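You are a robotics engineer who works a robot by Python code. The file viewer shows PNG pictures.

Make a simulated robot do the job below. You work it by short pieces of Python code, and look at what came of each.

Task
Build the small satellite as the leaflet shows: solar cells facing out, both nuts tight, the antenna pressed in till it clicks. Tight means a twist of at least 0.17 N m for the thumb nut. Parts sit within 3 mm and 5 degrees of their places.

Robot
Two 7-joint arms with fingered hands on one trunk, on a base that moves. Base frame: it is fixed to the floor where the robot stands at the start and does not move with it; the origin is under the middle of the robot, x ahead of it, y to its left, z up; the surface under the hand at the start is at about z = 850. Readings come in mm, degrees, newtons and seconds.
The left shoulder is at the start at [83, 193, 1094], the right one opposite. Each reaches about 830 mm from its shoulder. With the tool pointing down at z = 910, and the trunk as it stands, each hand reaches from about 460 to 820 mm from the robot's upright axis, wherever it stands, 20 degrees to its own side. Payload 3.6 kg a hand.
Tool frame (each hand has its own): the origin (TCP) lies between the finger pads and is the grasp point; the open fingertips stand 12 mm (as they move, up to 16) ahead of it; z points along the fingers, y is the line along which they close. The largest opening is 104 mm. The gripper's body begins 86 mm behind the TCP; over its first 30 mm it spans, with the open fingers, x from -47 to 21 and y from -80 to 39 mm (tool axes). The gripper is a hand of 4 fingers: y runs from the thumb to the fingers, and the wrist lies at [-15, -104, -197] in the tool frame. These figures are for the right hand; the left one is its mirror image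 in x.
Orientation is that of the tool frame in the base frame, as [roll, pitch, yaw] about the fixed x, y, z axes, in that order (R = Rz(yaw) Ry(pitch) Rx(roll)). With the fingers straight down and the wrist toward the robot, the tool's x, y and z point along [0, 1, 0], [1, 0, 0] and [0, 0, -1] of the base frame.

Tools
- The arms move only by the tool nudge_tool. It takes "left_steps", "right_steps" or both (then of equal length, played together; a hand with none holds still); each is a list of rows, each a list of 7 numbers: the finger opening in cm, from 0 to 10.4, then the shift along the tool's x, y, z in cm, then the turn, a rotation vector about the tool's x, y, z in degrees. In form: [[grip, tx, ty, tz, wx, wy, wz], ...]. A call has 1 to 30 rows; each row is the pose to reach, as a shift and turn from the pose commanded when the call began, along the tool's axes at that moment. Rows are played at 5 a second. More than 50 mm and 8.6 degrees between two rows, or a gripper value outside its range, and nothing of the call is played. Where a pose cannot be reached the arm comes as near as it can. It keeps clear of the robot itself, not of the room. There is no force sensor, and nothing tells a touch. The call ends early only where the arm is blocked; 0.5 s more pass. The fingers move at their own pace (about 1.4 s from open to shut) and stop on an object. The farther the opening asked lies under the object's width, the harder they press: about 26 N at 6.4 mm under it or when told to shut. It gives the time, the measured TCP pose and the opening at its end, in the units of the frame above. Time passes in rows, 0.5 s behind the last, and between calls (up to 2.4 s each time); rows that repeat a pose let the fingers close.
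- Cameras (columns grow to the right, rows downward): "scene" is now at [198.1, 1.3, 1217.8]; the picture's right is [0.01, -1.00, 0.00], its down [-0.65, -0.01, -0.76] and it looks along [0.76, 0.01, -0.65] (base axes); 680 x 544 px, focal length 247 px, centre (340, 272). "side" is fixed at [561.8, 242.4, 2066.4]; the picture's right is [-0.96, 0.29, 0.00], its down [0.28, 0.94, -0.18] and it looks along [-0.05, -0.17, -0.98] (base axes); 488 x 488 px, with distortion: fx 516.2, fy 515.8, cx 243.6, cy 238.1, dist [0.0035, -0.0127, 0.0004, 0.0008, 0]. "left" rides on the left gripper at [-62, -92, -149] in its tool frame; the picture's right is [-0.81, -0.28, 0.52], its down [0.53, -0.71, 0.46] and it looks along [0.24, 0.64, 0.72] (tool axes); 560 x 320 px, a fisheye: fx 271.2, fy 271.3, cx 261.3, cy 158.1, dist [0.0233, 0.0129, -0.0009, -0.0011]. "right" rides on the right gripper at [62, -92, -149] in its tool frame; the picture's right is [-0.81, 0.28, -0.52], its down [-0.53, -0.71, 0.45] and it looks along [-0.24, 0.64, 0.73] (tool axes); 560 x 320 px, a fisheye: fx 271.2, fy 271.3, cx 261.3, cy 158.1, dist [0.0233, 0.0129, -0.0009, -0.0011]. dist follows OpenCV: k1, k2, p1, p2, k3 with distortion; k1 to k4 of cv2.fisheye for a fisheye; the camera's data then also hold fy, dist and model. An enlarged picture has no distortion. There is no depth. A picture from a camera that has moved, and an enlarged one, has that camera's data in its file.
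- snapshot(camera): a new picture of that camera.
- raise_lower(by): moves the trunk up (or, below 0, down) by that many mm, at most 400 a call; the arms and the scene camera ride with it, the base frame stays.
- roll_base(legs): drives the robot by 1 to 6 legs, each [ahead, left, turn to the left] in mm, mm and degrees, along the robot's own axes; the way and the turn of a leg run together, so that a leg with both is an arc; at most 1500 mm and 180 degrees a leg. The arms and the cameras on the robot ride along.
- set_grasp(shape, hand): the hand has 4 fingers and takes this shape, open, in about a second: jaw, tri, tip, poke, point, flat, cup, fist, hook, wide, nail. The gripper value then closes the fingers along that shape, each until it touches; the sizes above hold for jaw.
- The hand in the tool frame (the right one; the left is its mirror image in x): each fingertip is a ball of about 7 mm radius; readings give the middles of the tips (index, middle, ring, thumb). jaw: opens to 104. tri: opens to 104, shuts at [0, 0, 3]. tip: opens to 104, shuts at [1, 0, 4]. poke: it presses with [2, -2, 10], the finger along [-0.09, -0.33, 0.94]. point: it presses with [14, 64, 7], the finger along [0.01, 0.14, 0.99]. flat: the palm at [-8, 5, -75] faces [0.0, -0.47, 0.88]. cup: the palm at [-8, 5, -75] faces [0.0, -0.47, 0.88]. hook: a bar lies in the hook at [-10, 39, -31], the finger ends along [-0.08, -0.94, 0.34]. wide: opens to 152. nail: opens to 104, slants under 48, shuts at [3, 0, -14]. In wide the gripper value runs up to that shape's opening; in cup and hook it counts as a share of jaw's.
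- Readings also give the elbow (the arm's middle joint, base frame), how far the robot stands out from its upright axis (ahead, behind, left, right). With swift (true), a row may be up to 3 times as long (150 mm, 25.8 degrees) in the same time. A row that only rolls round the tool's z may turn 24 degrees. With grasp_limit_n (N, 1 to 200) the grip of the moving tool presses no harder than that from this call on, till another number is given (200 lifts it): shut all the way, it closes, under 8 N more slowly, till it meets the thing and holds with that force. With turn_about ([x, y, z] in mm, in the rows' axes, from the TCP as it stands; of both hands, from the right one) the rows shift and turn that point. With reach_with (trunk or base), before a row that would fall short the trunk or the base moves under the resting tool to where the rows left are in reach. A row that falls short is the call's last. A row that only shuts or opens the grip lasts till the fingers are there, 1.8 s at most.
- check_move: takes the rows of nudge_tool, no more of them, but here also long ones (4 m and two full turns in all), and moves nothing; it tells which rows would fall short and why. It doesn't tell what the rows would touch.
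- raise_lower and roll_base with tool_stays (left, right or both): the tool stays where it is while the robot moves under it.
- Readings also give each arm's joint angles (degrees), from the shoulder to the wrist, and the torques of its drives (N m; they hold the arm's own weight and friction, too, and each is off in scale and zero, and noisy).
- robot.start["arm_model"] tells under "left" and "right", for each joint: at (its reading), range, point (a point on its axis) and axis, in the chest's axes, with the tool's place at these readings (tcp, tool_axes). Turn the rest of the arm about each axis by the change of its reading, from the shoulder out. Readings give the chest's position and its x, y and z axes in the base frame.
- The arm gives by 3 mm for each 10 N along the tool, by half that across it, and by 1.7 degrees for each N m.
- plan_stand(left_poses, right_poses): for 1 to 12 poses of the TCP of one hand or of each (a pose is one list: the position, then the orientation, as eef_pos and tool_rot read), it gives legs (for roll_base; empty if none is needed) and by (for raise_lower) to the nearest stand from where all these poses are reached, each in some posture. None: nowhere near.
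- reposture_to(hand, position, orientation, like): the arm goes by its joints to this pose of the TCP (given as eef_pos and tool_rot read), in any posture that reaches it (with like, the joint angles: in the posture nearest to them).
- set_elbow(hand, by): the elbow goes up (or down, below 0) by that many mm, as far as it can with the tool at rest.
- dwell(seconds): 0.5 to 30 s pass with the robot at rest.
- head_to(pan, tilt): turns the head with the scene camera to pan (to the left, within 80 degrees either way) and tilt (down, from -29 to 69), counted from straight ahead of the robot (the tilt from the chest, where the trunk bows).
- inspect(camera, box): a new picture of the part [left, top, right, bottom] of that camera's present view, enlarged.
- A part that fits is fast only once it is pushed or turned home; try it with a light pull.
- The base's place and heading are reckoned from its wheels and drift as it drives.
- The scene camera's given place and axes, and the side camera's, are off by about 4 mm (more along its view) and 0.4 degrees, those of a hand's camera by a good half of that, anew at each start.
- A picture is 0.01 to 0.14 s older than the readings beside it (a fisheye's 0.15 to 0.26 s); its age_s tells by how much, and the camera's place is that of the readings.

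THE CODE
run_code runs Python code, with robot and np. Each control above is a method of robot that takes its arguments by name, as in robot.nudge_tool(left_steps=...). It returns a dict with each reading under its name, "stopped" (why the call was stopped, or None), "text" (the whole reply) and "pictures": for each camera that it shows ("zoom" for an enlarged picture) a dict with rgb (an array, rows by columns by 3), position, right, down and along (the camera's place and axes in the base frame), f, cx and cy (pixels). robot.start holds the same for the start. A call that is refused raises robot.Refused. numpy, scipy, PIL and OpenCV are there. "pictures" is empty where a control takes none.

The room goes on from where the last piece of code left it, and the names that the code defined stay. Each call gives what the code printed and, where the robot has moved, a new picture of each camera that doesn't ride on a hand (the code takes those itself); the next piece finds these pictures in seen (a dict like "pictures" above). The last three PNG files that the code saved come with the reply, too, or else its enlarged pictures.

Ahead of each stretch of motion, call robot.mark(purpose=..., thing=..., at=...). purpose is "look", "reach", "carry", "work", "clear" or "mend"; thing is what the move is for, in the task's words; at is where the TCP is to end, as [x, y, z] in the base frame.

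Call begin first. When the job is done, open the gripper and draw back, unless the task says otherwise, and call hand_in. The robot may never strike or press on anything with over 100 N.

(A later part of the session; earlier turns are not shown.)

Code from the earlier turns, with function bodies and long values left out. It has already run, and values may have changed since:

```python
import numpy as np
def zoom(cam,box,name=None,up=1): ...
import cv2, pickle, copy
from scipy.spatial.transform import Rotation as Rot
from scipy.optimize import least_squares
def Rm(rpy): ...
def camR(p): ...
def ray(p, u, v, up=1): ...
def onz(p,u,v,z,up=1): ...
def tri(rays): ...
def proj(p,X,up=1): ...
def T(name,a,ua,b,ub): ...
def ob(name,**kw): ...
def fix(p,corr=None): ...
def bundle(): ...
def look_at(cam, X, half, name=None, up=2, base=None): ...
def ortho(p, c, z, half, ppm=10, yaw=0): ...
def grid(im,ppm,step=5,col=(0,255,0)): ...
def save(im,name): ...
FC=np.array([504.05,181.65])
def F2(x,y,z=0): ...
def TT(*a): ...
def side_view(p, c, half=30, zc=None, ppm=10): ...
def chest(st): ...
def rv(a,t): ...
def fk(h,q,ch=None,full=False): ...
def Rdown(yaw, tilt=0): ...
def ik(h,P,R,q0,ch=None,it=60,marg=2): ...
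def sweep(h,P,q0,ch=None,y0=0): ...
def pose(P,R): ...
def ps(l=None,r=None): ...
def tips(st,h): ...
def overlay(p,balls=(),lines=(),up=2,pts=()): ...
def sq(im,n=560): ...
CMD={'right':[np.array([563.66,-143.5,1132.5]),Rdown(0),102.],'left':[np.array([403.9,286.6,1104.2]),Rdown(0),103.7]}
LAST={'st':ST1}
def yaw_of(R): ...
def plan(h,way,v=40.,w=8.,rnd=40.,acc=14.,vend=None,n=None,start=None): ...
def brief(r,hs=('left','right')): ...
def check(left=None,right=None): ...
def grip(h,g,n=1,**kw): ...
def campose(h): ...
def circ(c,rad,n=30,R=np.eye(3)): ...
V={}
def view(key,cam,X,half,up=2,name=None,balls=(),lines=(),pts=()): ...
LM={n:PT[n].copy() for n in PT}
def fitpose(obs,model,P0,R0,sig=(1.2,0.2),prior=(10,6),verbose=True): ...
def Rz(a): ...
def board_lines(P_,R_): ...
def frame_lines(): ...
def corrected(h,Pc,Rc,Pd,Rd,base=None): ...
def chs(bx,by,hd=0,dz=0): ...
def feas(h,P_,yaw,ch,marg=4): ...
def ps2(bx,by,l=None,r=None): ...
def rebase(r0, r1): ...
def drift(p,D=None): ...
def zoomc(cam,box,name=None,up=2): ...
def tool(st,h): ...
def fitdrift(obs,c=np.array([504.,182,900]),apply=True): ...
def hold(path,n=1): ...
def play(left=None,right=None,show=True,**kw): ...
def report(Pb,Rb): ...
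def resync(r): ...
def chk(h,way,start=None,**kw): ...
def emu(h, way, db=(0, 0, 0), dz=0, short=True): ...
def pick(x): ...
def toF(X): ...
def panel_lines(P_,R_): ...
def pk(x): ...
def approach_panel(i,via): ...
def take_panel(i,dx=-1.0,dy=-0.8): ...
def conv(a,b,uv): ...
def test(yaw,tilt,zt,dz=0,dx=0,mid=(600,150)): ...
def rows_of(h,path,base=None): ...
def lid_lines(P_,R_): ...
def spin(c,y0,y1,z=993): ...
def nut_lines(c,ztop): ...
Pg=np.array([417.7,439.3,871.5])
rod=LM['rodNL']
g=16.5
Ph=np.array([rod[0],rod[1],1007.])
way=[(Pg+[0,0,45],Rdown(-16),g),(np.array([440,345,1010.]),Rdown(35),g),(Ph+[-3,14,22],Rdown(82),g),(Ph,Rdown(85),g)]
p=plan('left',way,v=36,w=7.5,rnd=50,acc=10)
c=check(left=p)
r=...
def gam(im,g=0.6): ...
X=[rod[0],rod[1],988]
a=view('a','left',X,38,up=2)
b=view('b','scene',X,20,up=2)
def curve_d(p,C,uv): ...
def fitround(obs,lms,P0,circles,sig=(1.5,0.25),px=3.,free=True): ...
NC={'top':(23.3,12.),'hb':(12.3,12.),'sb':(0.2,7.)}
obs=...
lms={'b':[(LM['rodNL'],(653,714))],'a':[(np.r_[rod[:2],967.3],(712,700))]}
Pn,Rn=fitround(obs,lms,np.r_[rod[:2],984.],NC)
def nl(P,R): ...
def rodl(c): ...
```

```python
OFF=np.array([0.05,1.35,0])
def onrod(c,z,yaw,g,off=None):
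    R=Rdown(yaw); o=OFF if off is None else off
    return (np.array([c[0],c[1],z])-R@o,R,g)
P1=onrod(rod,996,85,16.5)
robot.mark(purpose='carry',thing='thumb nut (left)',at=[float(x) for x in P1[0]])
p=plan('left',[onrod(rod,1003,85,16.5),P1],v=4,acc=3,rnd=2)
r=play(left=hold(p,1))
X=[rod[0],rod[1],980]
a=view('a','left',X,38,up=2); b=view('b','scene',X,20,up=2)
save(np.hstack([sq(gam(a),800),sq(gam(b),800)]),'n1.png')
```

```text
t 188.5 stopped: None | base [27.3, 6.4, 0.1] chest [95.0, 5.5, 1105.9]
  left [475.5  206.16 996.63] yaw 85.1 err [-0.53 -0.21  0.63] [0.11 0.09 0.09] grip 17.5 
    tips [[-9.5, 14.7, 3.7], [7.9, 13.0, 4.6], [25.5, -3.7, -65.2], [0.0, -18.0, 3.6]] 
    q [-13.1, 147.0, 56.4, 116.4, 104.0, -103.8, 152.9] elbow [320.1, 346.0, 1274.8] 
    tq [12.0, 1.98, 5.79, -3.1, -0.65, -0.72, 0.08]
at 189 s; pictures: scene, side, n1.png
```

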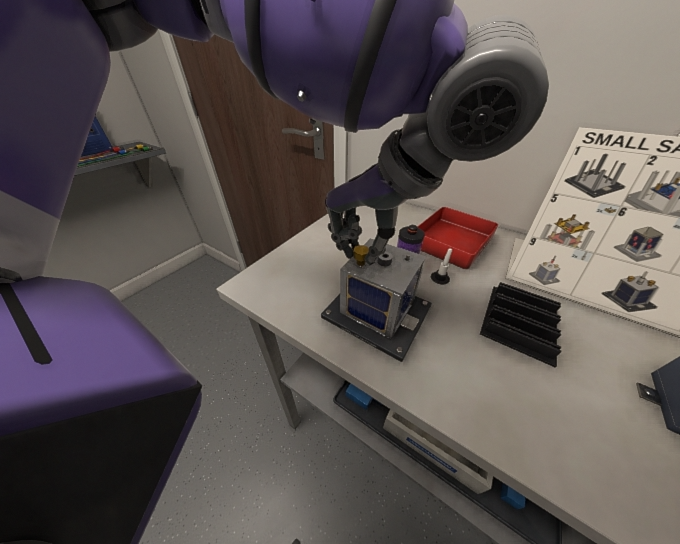

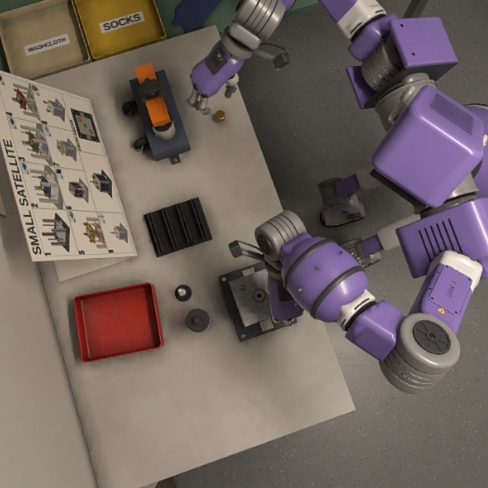

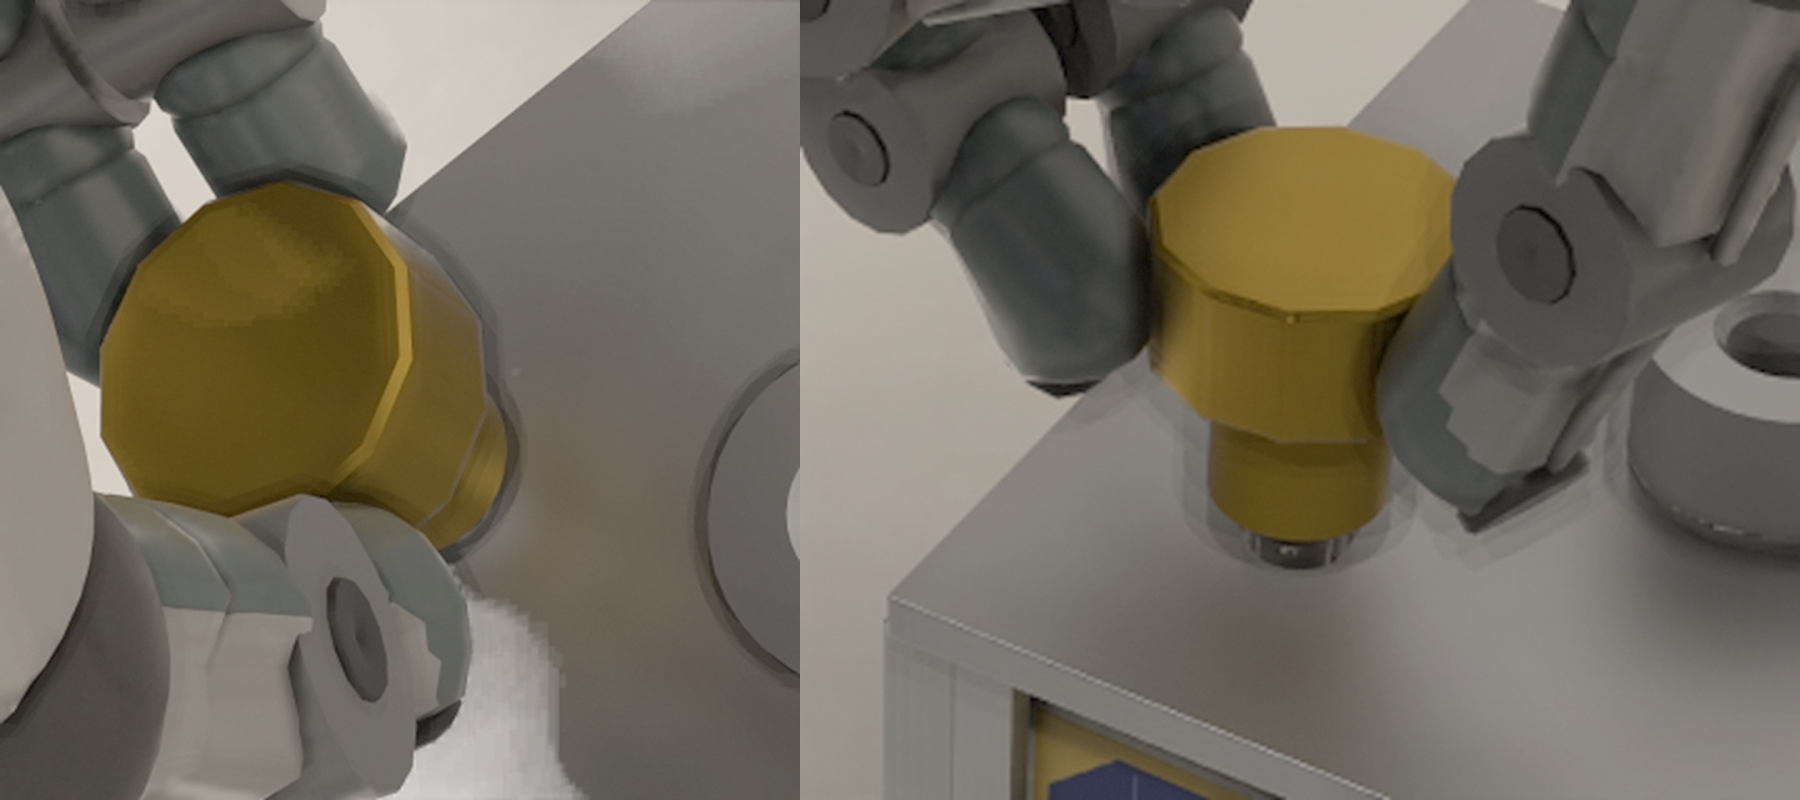

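```python
def stroke(c,y0,y1,z0,z1,g0,g1=None,w=14.,off=None,ease=3):
    g1=g0 if g1 is None else g1
    tot=abs(y1-y0); acc=w/ease
    ss=np.linspace(0,tot,400); vel=np.minimum(w,np.minimum(np.sqrt(2*acc*ss+(acc*.3)**2),np.sqrt(2*acc*(tot-ss)+(acc*.3)**2)))
    t=np.r_[0,np.cumsum(np.diff(ss)/(0.5*(vel[1:]+vel[:-1])))]; N=int(np.ceil(t[-1]))
    f=np.interp(t[-1]*(np.arange(N)+1)/N,t,ss)/tot
    return [onrod(c,z0+(z1-z0)*s,y0+(y1-y0)*s,g0+(g1-g0)*s,off) for s in f]
def nutpics(c,name='n1.png',h='left'):
    X=[c[0],c[1],980]
    a=view('a',h,X,38,up=2); b=view('b','scene',X,20,up=2,lines=[circ([c[0],c[1],967.3],7.2)])
    save(np.hstack([sq(gam(a),800),sq(gam(b),800)]),name)
def zfront(key,c,u,v,rad,sc=1088/800,x0=800):
    # height of the point seen at (u,v) of the side-by-side picture, on the cylinder of that radius round c
    o,d=ray(V[key],(u-x0)*sc,v*sc,2); a=d[:2]@d[:2]; w_=o[:2]-np.array(c[:2]); b_=w_@d[:2]; t=(-b_-np.sqrt(b_*b_-a*(w_@w_-rad*rad)))/a
    return (o+t*d)[2]
print('stem bottom z',zfront('b',rod,1297,541,7.2),'head bottom',zfront('b',rod,1280,440,12.3),'hole front edge',onz(V['b'],(1297-800)*1.36,568*1.36,967.3,2))
p=stroke(rod,85,-140,996,993.3,16.5,w=13)
c=check(left=p); print(len(p))
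if c['text'].startswith('every'):
    robot.mark(purpose='work',thing='thumb nut (left)',at=[float(x) for x in p[-1][0]])
    r=play(left=hold(p,1))
    nutpics(rod)
```

```text
stem bottom z 973.3480578925019 head bottom 986.8141353113473 hole front edge [473.46 206.11 967.3 ]
every row is in reach
left fingertips at the last pose, as now bent (base frame): [[459.0, 205.0, 989.0], [471.0, 194.0, 989.0], [495.0, 191.0, 1059.0], [490.0, 220.0, 990.0]]
20
t 193.2 stopped: None | base [27.3, 6.4, 0.1] chest [94.7, 4.6, 1106.5]
  left [478.19 205.25 996.43] yaw -140.0 err [ 1.1  -3.37  3.13] [-0.52 -0.31 -0.01] grip 17.1 
    tips [[-8.8, 15.4, 4.4], [8.7, 13.7, 4.3], [24.8, -5.9, -64.7], [1.2, -18.3, 2.8]] 
    q [-32.8, 131.0, 71.8, 88.6, 142.2, -97.9, -100.0] elbow [320.8, 413.1, 1179.1] 
    tq [12.64, 1.07, 4.62, -1.33, -1.25, -1.7, 0.21]
at 193 s; pictures: scene, side, n1.png
```

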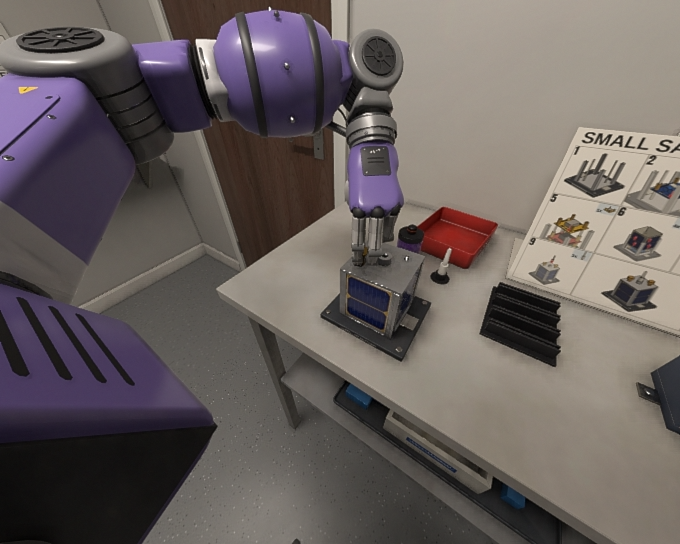

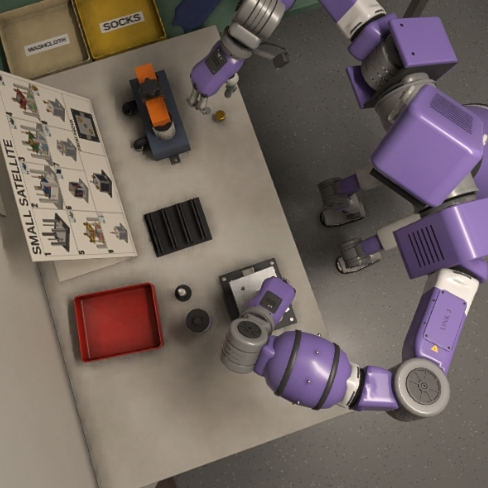

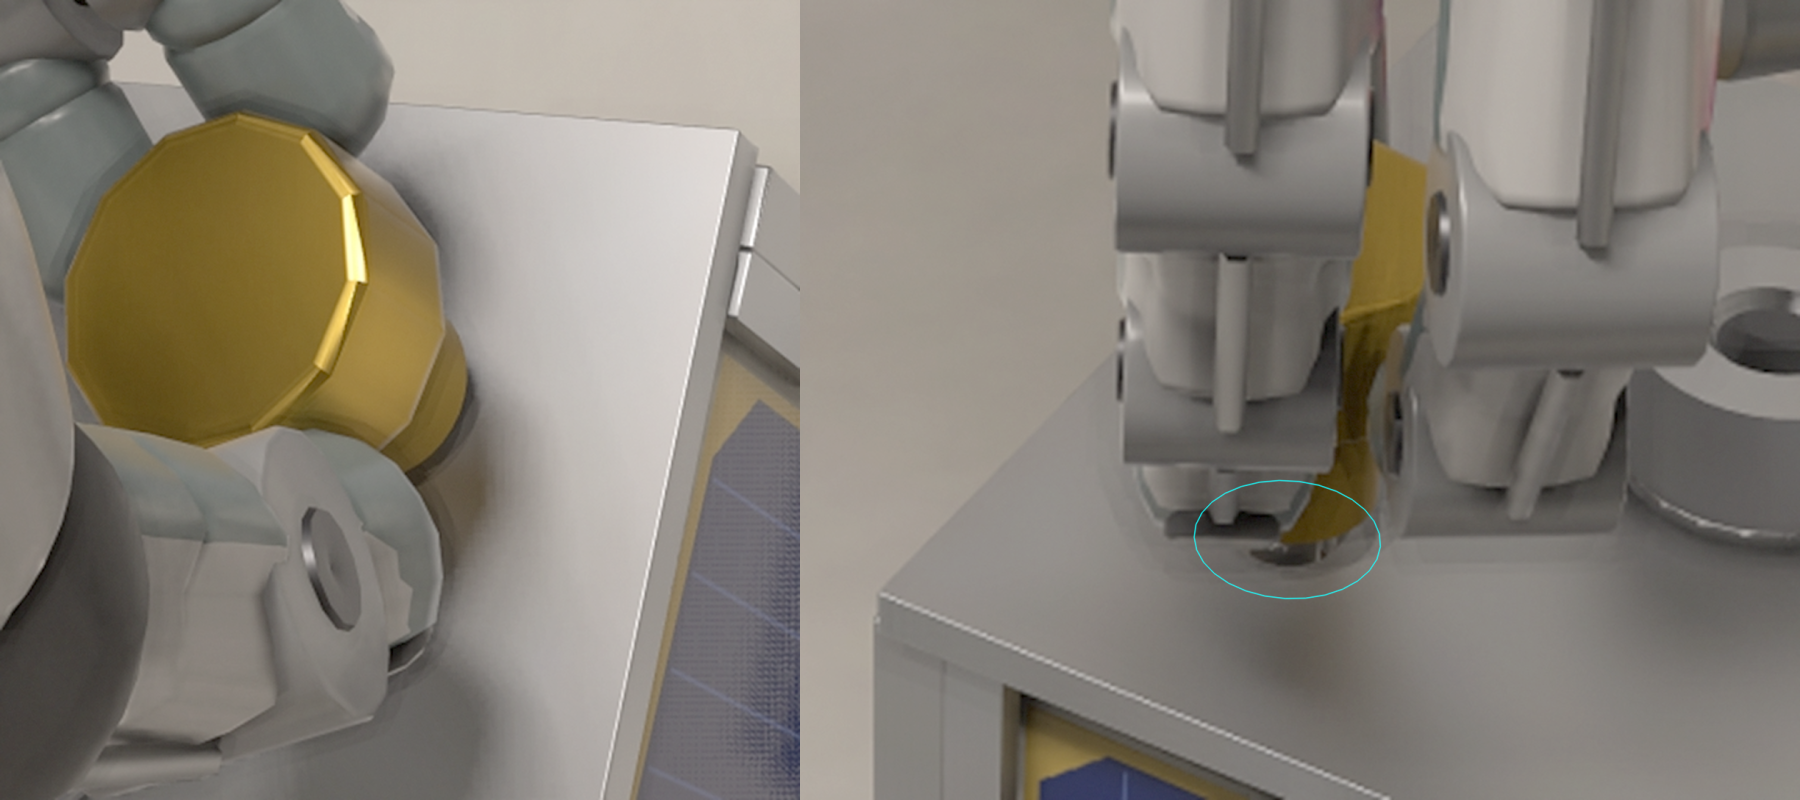

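```python
print('stem bottom z',zfront('b',rod,1290,544,7.2),'hole front edge',onz(V['b'],(1288-800)*1.36,565*1.36,967.3,2))
print([(j['at'],j['range']) for j in robot.start['arm_model']['left']['joints']] if 'joints' in robot.start['arm_model']['left'] else robot.start['arm_model']['left'])
cN=np.array([477.3,206.2]); OFF=np.array([-0.5,0,0])
for y1 in (-170,-200):
    p=stroke(cN,-140,y1,996,996,34,w=8); c=check(left=p)
p=stroke(cN,-140,110,996,996,34,w=23); c=check(left=p); print(len(p))
```

```text
stem bottom z 972.6978474589329 hole front edge [473.44 205.98 967.3 ]
{'at': [108.6, 67.39, -22.17, 127.33, 86.61, -115.17, 48.23], 'range': [[-66.0, 170.0], [-23.0, 147.0], [-147.0, 147.0], [2.0, 144.0], [-164.0, 164.0], [-115.0, 115.0], [-172.0, 172.0]], 'point': [[20.0, 124.6, 0.0], [20.0, 192.6, 0.0], [54.1, 279.0, 11.5], [134.7, 476.4, 67.1], [125.9, 433.0, 153.0], [88.1, 300.8, 292.5], [139.8, 300.8, 273.6]], 'axis': [[0.0, -1.0, 0.0], [-0.319, 0.0, 0.9478], [-0.3643, -0.9232, -0.1226], [0.9306, -0.356, -0.085], [0.1932, 0.6751, -0.712], [-0.2552, -0.6661, -0.7009], [-0.9396, 0.0, 0.3422]], 'slides': [False, False, False, False, False, False, False], 'tcp': [283.1, 285.8, 183.9], 'tool_axes': [[0.0, 1.0, 0.0001], [0.8388, 0.0, 0.5445], [0.5445, 0.0001, -0.8388]]}
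every row is in reach
left fingertips at the last pose, as now bent (base frame): [[459.0, 210.0, 992.0], [464.0, 194.0, 992.0], [486.0, 181.0, 1061.0], [494.0, 207.0, 993.0]]
every row is in reach
left fingertips at the last pose, as now bent (base frame): [[464.0, 218.0, 992.0], [460.0, 202.0, 992.0], [472.0, 180.0, 1061.0], [493.0, 198.0, 993.0]]
every row is in reach
left fingertips at the last pose, as now bent (base frame): [[478.0, 223.0, 992.0], [463.0, 216.0, 992.0], [454.0, 192.0, 1061.0], [481.0, 188.0, 993.0]]
14
at 193 s; pictures: scene, side
```

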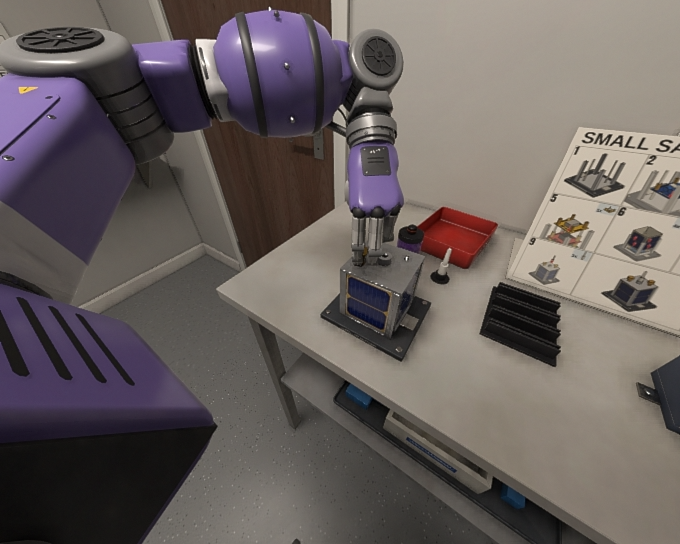

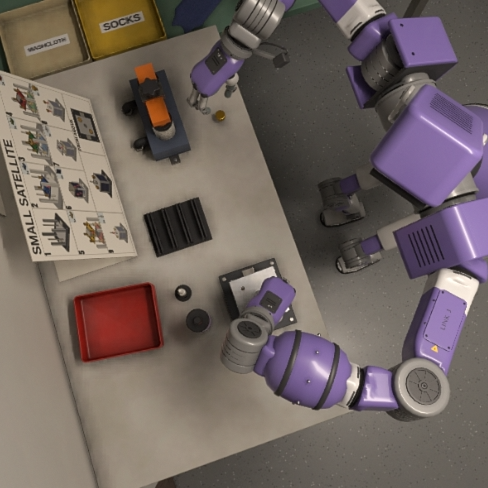

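```python
def blend(path,start):
    # fade the gap between the present command and the path's own start out along the path
    d=np.array(CMD['left'][0])-start[0]; N=len(path)
    return [(p+d*max(0,1-(i+1)/min(N,3)),R,g) for i,(p,R,g) in enumerate(path)]
p1=blend(stroke(cN,-140,-195,994.5,994.5,16.5,w=14),onrod(cN,994.5,-140,16.5))
p2=[onrod(cN,995.3,-195,36)]
p3=stroke(cN,-195,90,996.5,995.5,36,w=20)
robot.mark(purpose='work',thing='thumb nut (left)',at=[float(x) for x in p3[-1][0]])
c=check(left=p1+p2+p3); print(len(p1),len(p3))
r=play(left=hold(p1+p2+p3,1))
nutpics(rod)
```

```text
every row is in reach
left fingertips at the last pose, as now bent (base frame): [[484.0, 222.0, 991.0], [467.0, 220.0, 991.0], [451.0, 201.0, 1060.0], [475.0, 188.0, 992.0]]
7 17
t 199.4 stopped: None | base [27.3, 6.4, 0.1] chest [92.9, 4.8, 1107.2]
  left [476.59 205.26 995.33] yaw 90.1 err [-0.21 -0.94 -0.17] [ 0.3  -0.1   0.09] grip 35.0 
    tips [[-8.5, 25.5, 4.1], [9.2, 26.2, 4.5], [25.6, -7.4, -56.2], [-0.3, -26.5, 3.5]] 
    q [-15.9, 147.1, 58.6, 114.1, 105.1, -106.6, 156.9] elbow [325.9, 348.7, 1267.0] 
    tq [12.68, 1.5, 5.85, -2.13, -0.59, -0.61, 0.02]
at 199 s; pictures: scene, side, n1.png
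```

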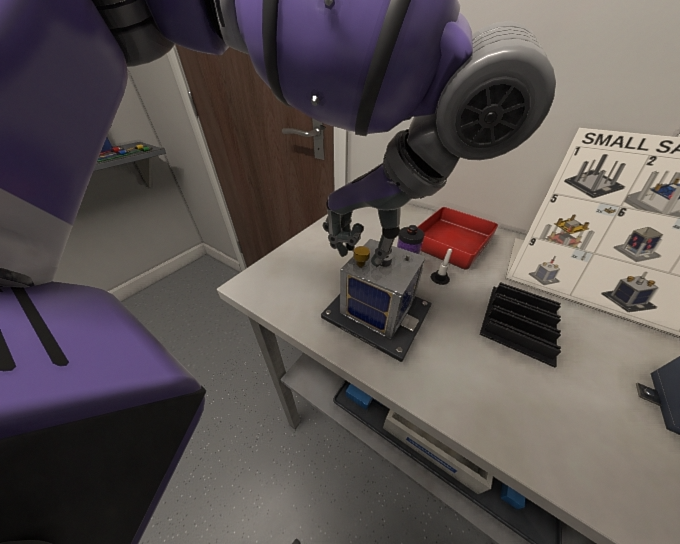

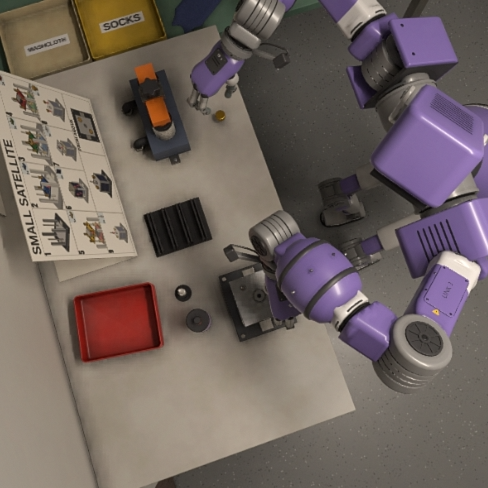

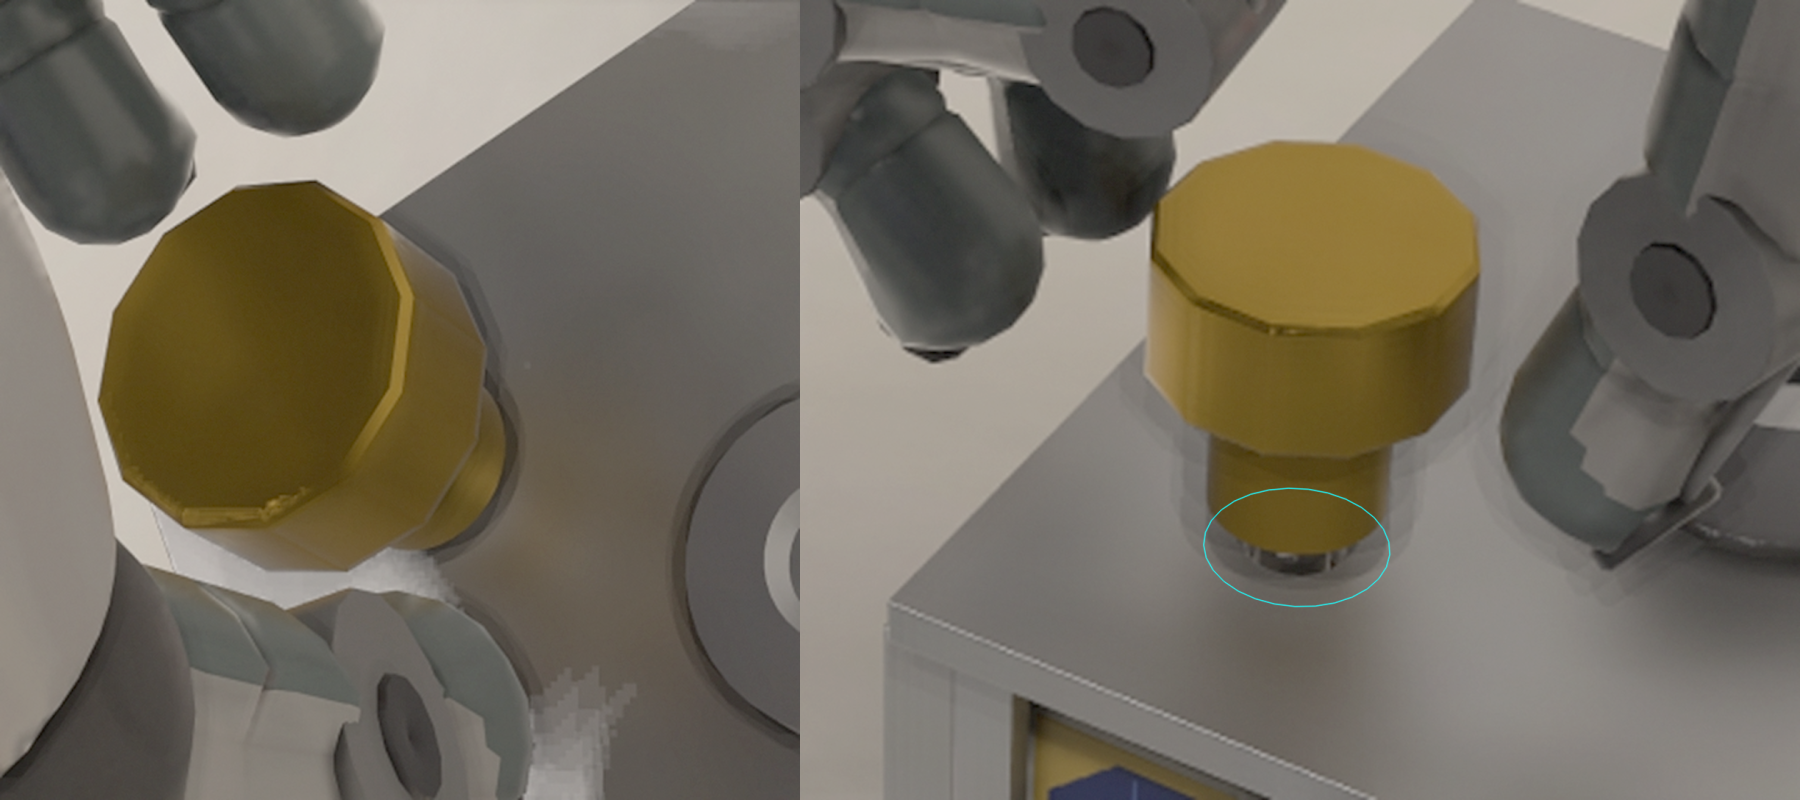

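```python
def nutz(c,show=None):
    # height of the stem's lower front edge, from the gold mask in an enlarged scene picture
    im=view('b','scene',[c[0],c[1],980],20,up=2); p=V['b']; hsv=cv2.cvtColor(im,cv2.COLOR_RGB2HSV)
    m=(hsv[...,1]>120)&(hsv[...,0]>12)&(hsv[...,0]<32)
    d=p['position'][:2]-np.array(c[:2]); d/=np.linalg.norm(d); zs=np.arange(985,964,-0.05); out=[]
    for a in (-12,-6,0,6,12):
        e=Rz(a)[:2,:2]@d*7.2; uv=proj(p,np.c_[np.full(len(zs),c[0]+e[0]),np.full(len(zs),c[1]+e[1]),zs],2).astype(int)
        k=m[uv[:,1],uv[:,0]]; idx=np.where(k)[0]
        if len(idx):
            br=np.where(np.diff(idx)>12)[0]; out.append(zs[idx[br[0]] if len(br) else idx[-1]])
    return np.round(out,2)
print(nutz(rod))
Y0,Y1=90,-195
def down(c,z,w=18,y1=Y1,g=16.5,opn=True):
    y0=yaw_of(CMD['left'][1]); p=stroke(c,y0,y1,z,z-(y0-y1)/360,g,w=w,ease=2.5)
    if opn: p=p+[(p[-1][0],p[-1][1],36)]
    return play(left=p,show=False)
def back(c,z,y1=Y1,y0=Y0,g=16.5):
    zz=max(z+1,995.); p=stroke(c,y1,y0,zz,zz,36,w=23,ease=2.5)
    p[-2]=(p[-2][0]+[0,0,(z-zz)/2],p[-2][1],34); p[-1]=(p[-1][0]+[0,0,z-zz],p[-1][1],32)
    return play(left=p+[(p[-1][0],p[-1][1],g)],show=False)
def short(r):
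    p,R=tool(r,'left'); print('t',r['time_s'],r['stopped'],'err',p-CMD['left'][0],'yaw %.1f'%yaw_of(R),'grip',r['left_grip_width'],r['left_fingertips'],'q',r['left_joint angles'])
robot.mark(purpose='work',thing='thumb nut (left)',at=[477.3,206.2,994.])
r=grip('left',16.5,show=False); short(r)
r=down(cN,995.5); short(r)
r=back(cN,994.8); short(r); print(nutz(rod))
r=down(cN,994.8); short(r)
r=back(cN,994.0); short(r); print(nutz(rod))
nutpics(rod)
```

```text
[972.3  972.5  972.4  972.3  972.25]
t 200.7 None err [-0.01 -1.24 -0.67] yaw 89.8 grip 19.7 [[-9.6, 15.5, 3.6], [8.7, 14.9, 2.7], [24.7, -5.4, -61.0], [0.0, -17.2, 1.8]] q [-15.9, 147.1, 58.5, 114.2, 105.0, -106.5, 156.8]
t 205.9 None err [-0.68  0.74 -0.68] yaw 165.0 grip 35.8 [[-9.8, 25.0, 3.3], [9.0, 25.1, 3.6], [25.5, -6.6, -55.8], [-0.7, -25.9, 2.9]] q [-30.1, 144.9, 66.6, 87.7, 132.7, -115.3, -144.4]
t 210.7 None err [-0.4  -0.24 -0.67] yaw 89.8 grip 19.0 [[-8.9, 15.4, 4.0], [10.0, 15.1, 1.6], [24.8, -7.9, -59.4], [-0.2, -16.1, 1.9]] q [-16.1, 147.0, 58.6, 114.1, 105.0, -106.3, 156.8]
[971.45 971.55 971.5  971.45 971.55]
t 215.7 None err [-0.98  1.24  0.52] yaw 165.4 grip 35.0 [[-8.6, 24.8, 4.0], [8.4, 24.8, 4.3], [24.8, -7.7, -55.4], [-0.5, -25.7, 3.3]] q [-29.5, 145.0, 65.7, 87.6, 133.3, -115.0, -144.8]
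t 220.4 None err [ 0.2   0.16 -0.27] yaw 90.1 grip 20.3 [[-7.7, 15.2, 3.8], [9.4, 15.0, 1.8], [25.8, -6.3, -61.6], [-0.2, -16.9, 2.5]] q [-15.4, 147.1, 58.4, 114.0, 105.3, -106.4, 156.9]
[970.75 970.7  970.8  970.75 970.85]
at 220 s; pictures: scene, side, n1.png
```

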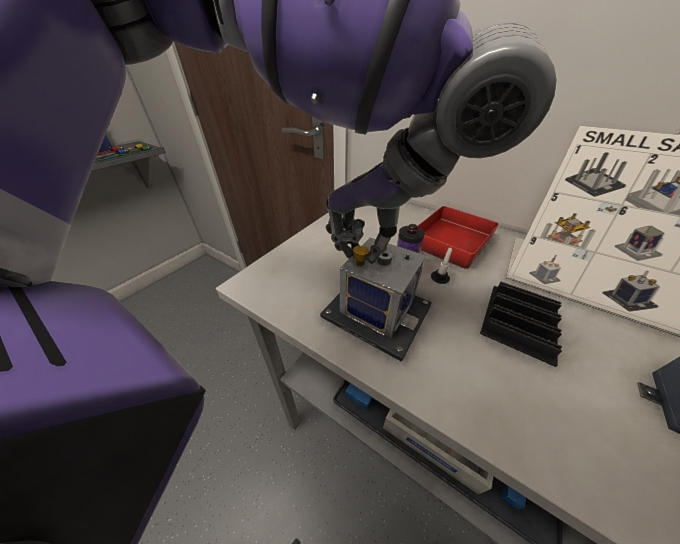

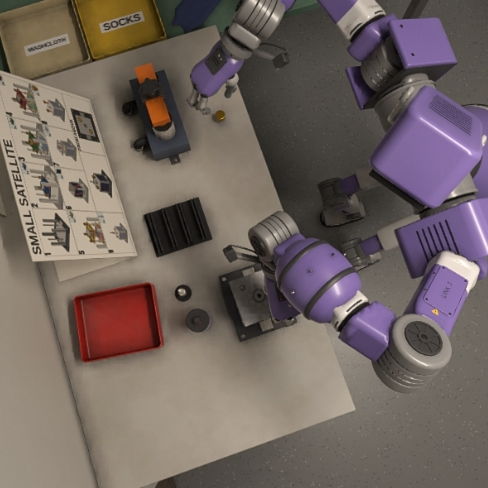

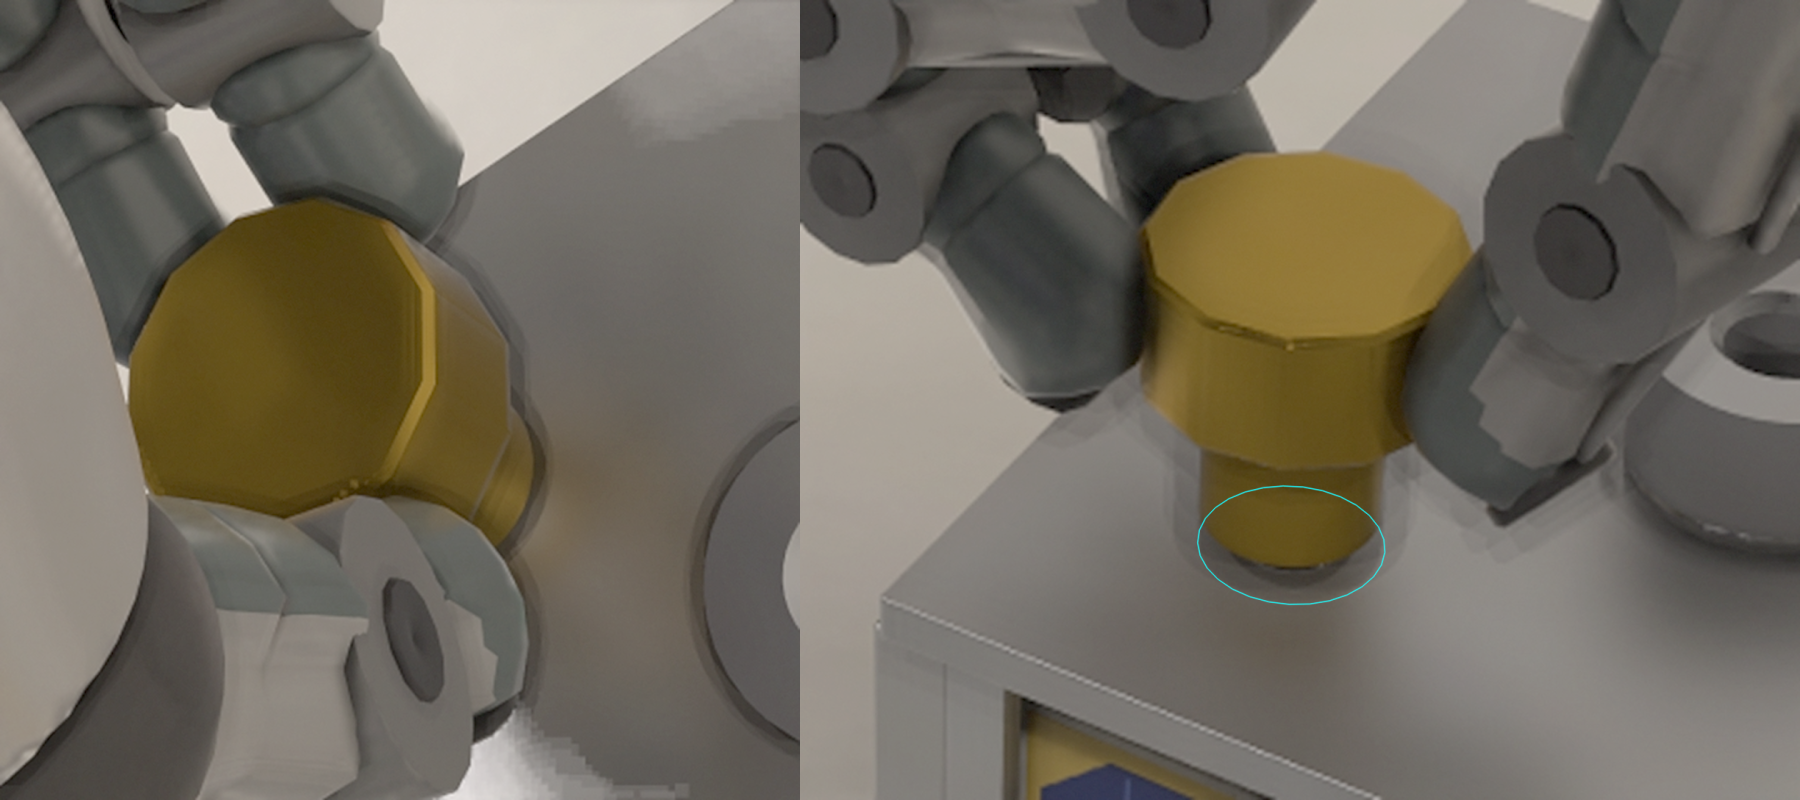

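```python
zprev=970.76; ztool=994.0
for k in range(3):
    r=down(cN,ztool); short(r)
    if r['stopped']: break
    ztool=max(ztool-0.8,992.)
    r=back(cN,ztool); short(r); z=nutz(rod); print(z)
    if r['stopped'] or zprev-np.median(z)<0.5: break
    zprev=np.median(z)
nutpics(rod)
```

```text
t 225.4 None err [ 0.32 -0.86  0.42] yaw 165.2 grip 35.2 [[-9.2, 25.3, 4.2], [9.1, 25.2, 4.3], [25.1, -6.6, -56.4], [-0.3, -25.7, 3.1]] q [-29.8, 145.1, 66.3, 87.6, 133.0, -115.3, -144.4]
t 230.1 None err [ 0.19 -2.14 -0.77] yaw 89.9 grip 19.8 [[-7.7, 15.6, 3.0], [9.4, 15.6, 2.7], [25.3, -7.1, -60.0], [-0.5, -16.0, 2.1]] q [-16.3, 147.1, 58.8, 114.2, 104.8, -106.6, 157.2]
[969.75 969.85 969.8  969.9  969.95]
t 235.1 None err [-0.18  0.24  0.42] yaw 165.1 grip 35.2 [[-9.1, 25.0, 4.3], [8.7, 24.7, 4.0], [25.6, -7.4, -56.0], [-0.2, -25.5, 3.4]] q [-29.5, 145.0, 66.0, 87.5, 133.2, -115.3, -144.7]
t 239.9 None err [-1.3   0.16 -0.57] yaw 89.9 grip 19.1 [[-9.5, 15.1, 4.3], [8.8, 13.6, 3.7], [25.7, -7.1, -61.0], [-0.3, -17.3, 2.0]] q [-16.3, 146.7, 58.7, 114.4, 104.9, -106.3, 157.0]
[968.65 967.   968.5  969.1  968.25]
t 244.8 None err [ 0.02 -0.26  0.42] yaw 165.3 grip 37.0 [[-8.4, 25.1, 4.4], [9.0, 24.9, 4.5], [24.9, -7.2, -57.0], [-0.3, -26.1, 2.3]] q [-29.4, 145.1, 65.7, 87.4, 133.3, -115.0, -144.9]
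t 249.6 None err [-0.61 -1.14 -1.27] yaw 90.0 grip 18.9 [[-9.1, 14.8, 4.2], [8.6, 13.6, 3.7], [25.9, -7.0, -60.0], [-0.3, -17.1, 3.5]] q [-16.2, 146.7, 58.7, 114.2, 104.9, -106.3, 157.0]
[968.65 968.6  968.55 968.6  968.65]
at 250 s; pictures: scene, side, n1.png
```

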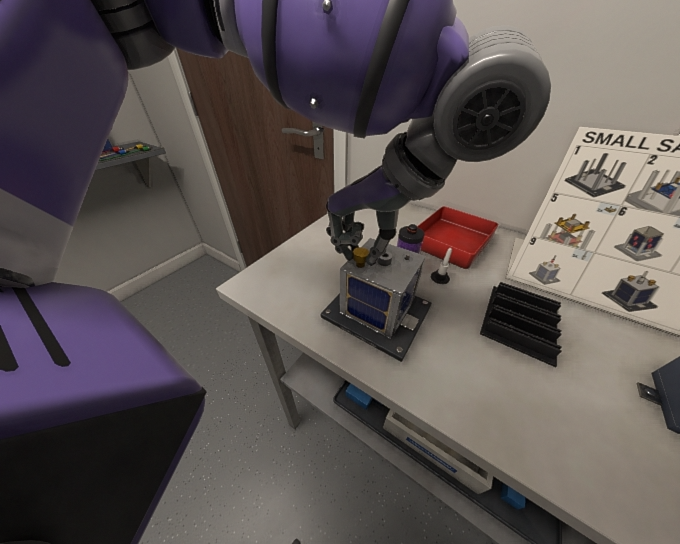

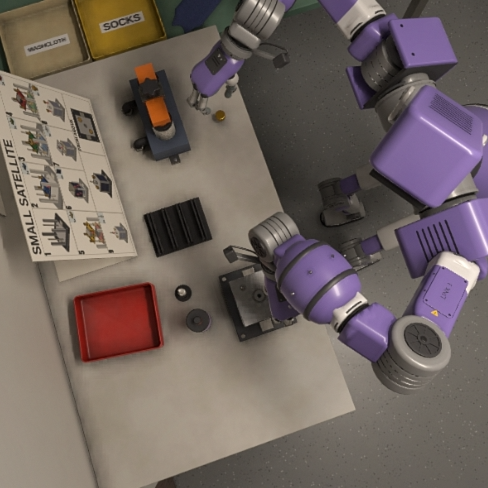

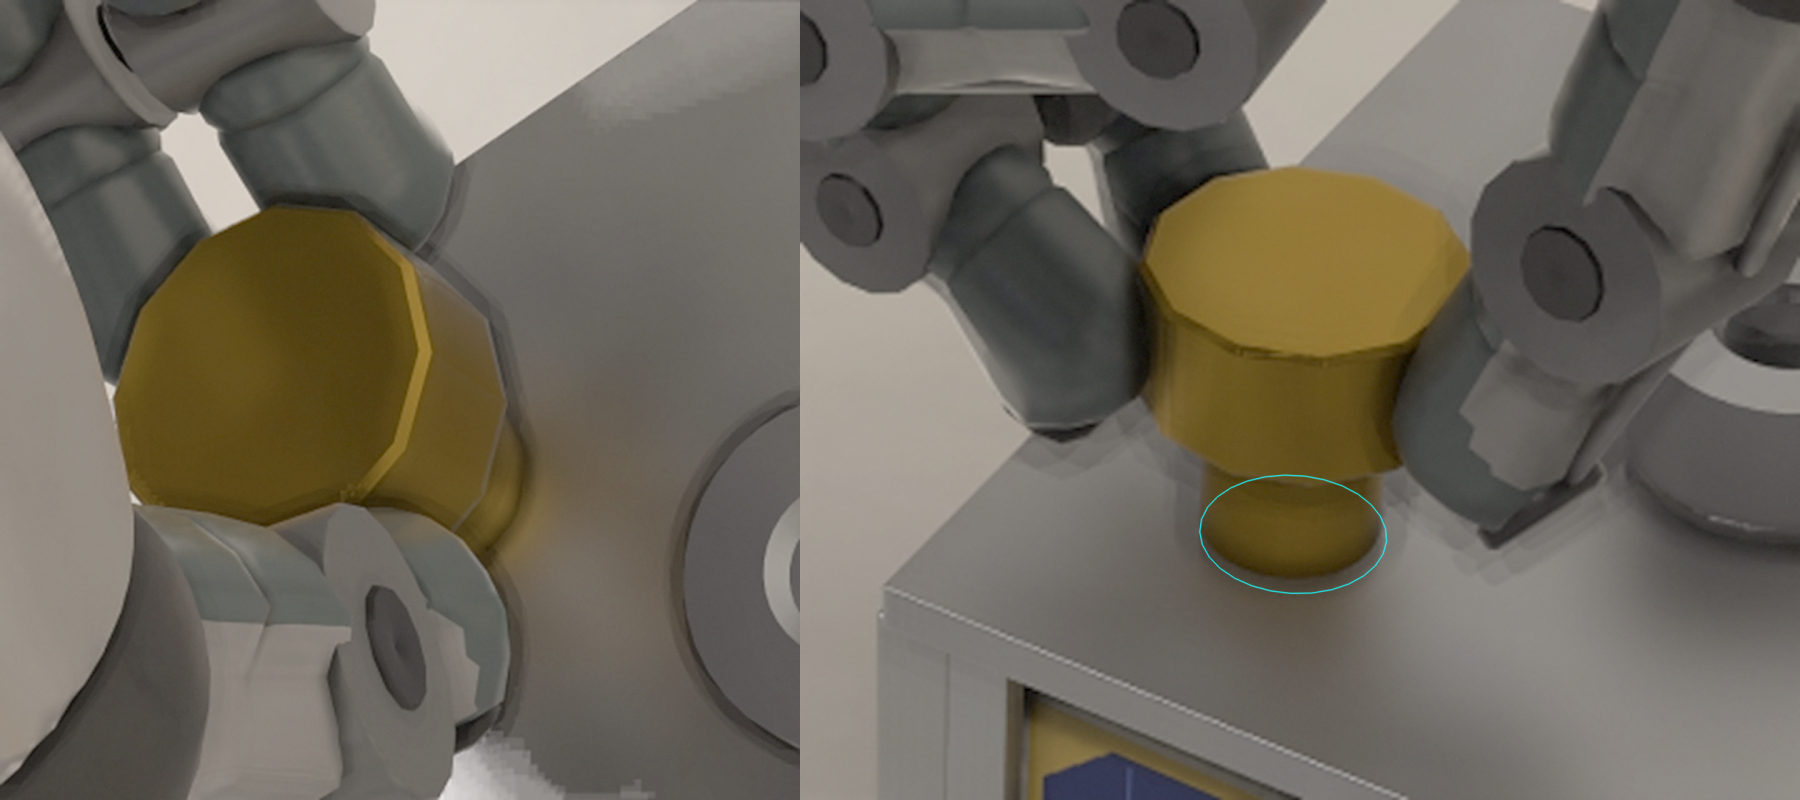

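```python
def handpic(h='left'):
    # the same piece of the hand camera's view each time, round the pinch
    st=LAST['st']; P,R=tool(st,h); 
    if 'BOX'+h not in V:
        s=dict(robot.snapshot(camera=h)['pictures'][h]); s['cam']=h; f=fix(s); q=(P+R@[0,0,10]-f['position'])@camR(f)
        uv=cv2.fisheye.projectPoints(q.reshape(1,1,3),np.zeros(3),np.zeros(3),np.array([[s['f'],0,s['cx']],[0,s['fy'],s['cy']],[0,0,1]]),np.array(s['dist']))[0].ravel()
        V['BOX'+h]=[int(uv[0]-36),int(uv[1]-36),int(uv[0]+36),int(uv[1]+36)]
    p=zoomc(h,V['BOX'+h],None,2); p['up']=2; V['h']=p
    return gam(cv2.resize(p['rgb'],(800,800),interpolation=cv2.INTER_CUBIC))
h0=handpic()
p=stroke(cN,90,Y1,992,991.6,15,w=16,ease=2.5)
r=play(left=hold(p,1),show=True,grasp_limit_n=30)
h1=handpic(); save(np.hstack([h0,h1]),'n2.png'); nutpics(rod)
```

```text
t 254.3 stopped: None | base [27.3, 6.4, 0.1] chest [93.8, 5.4, 1105.0]
  left [475.2  210.76 991.63] yaw 165.5 err [-1.98  5.04  0.03] [-0.15 -0.17  0.49] grip 15.7 
    tips [[-8.4, 12.7, 4.3], [8.3, 15.4, 4.1], [25.0, -7.4, -58.2], [-11.6, -7.8, 0.4]] 
    q [-30.7, 143.9, 67.6, 88.2, 132.1, -115.7, -143.9] elbow [355.4, 358.7, 1205.7] 
    tq [15.16, 5.6, 9.44, -1.11, 2.07, 1.76, -0.27]
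at 254 s; pictures: scene, side, n2.png, n1.png
```

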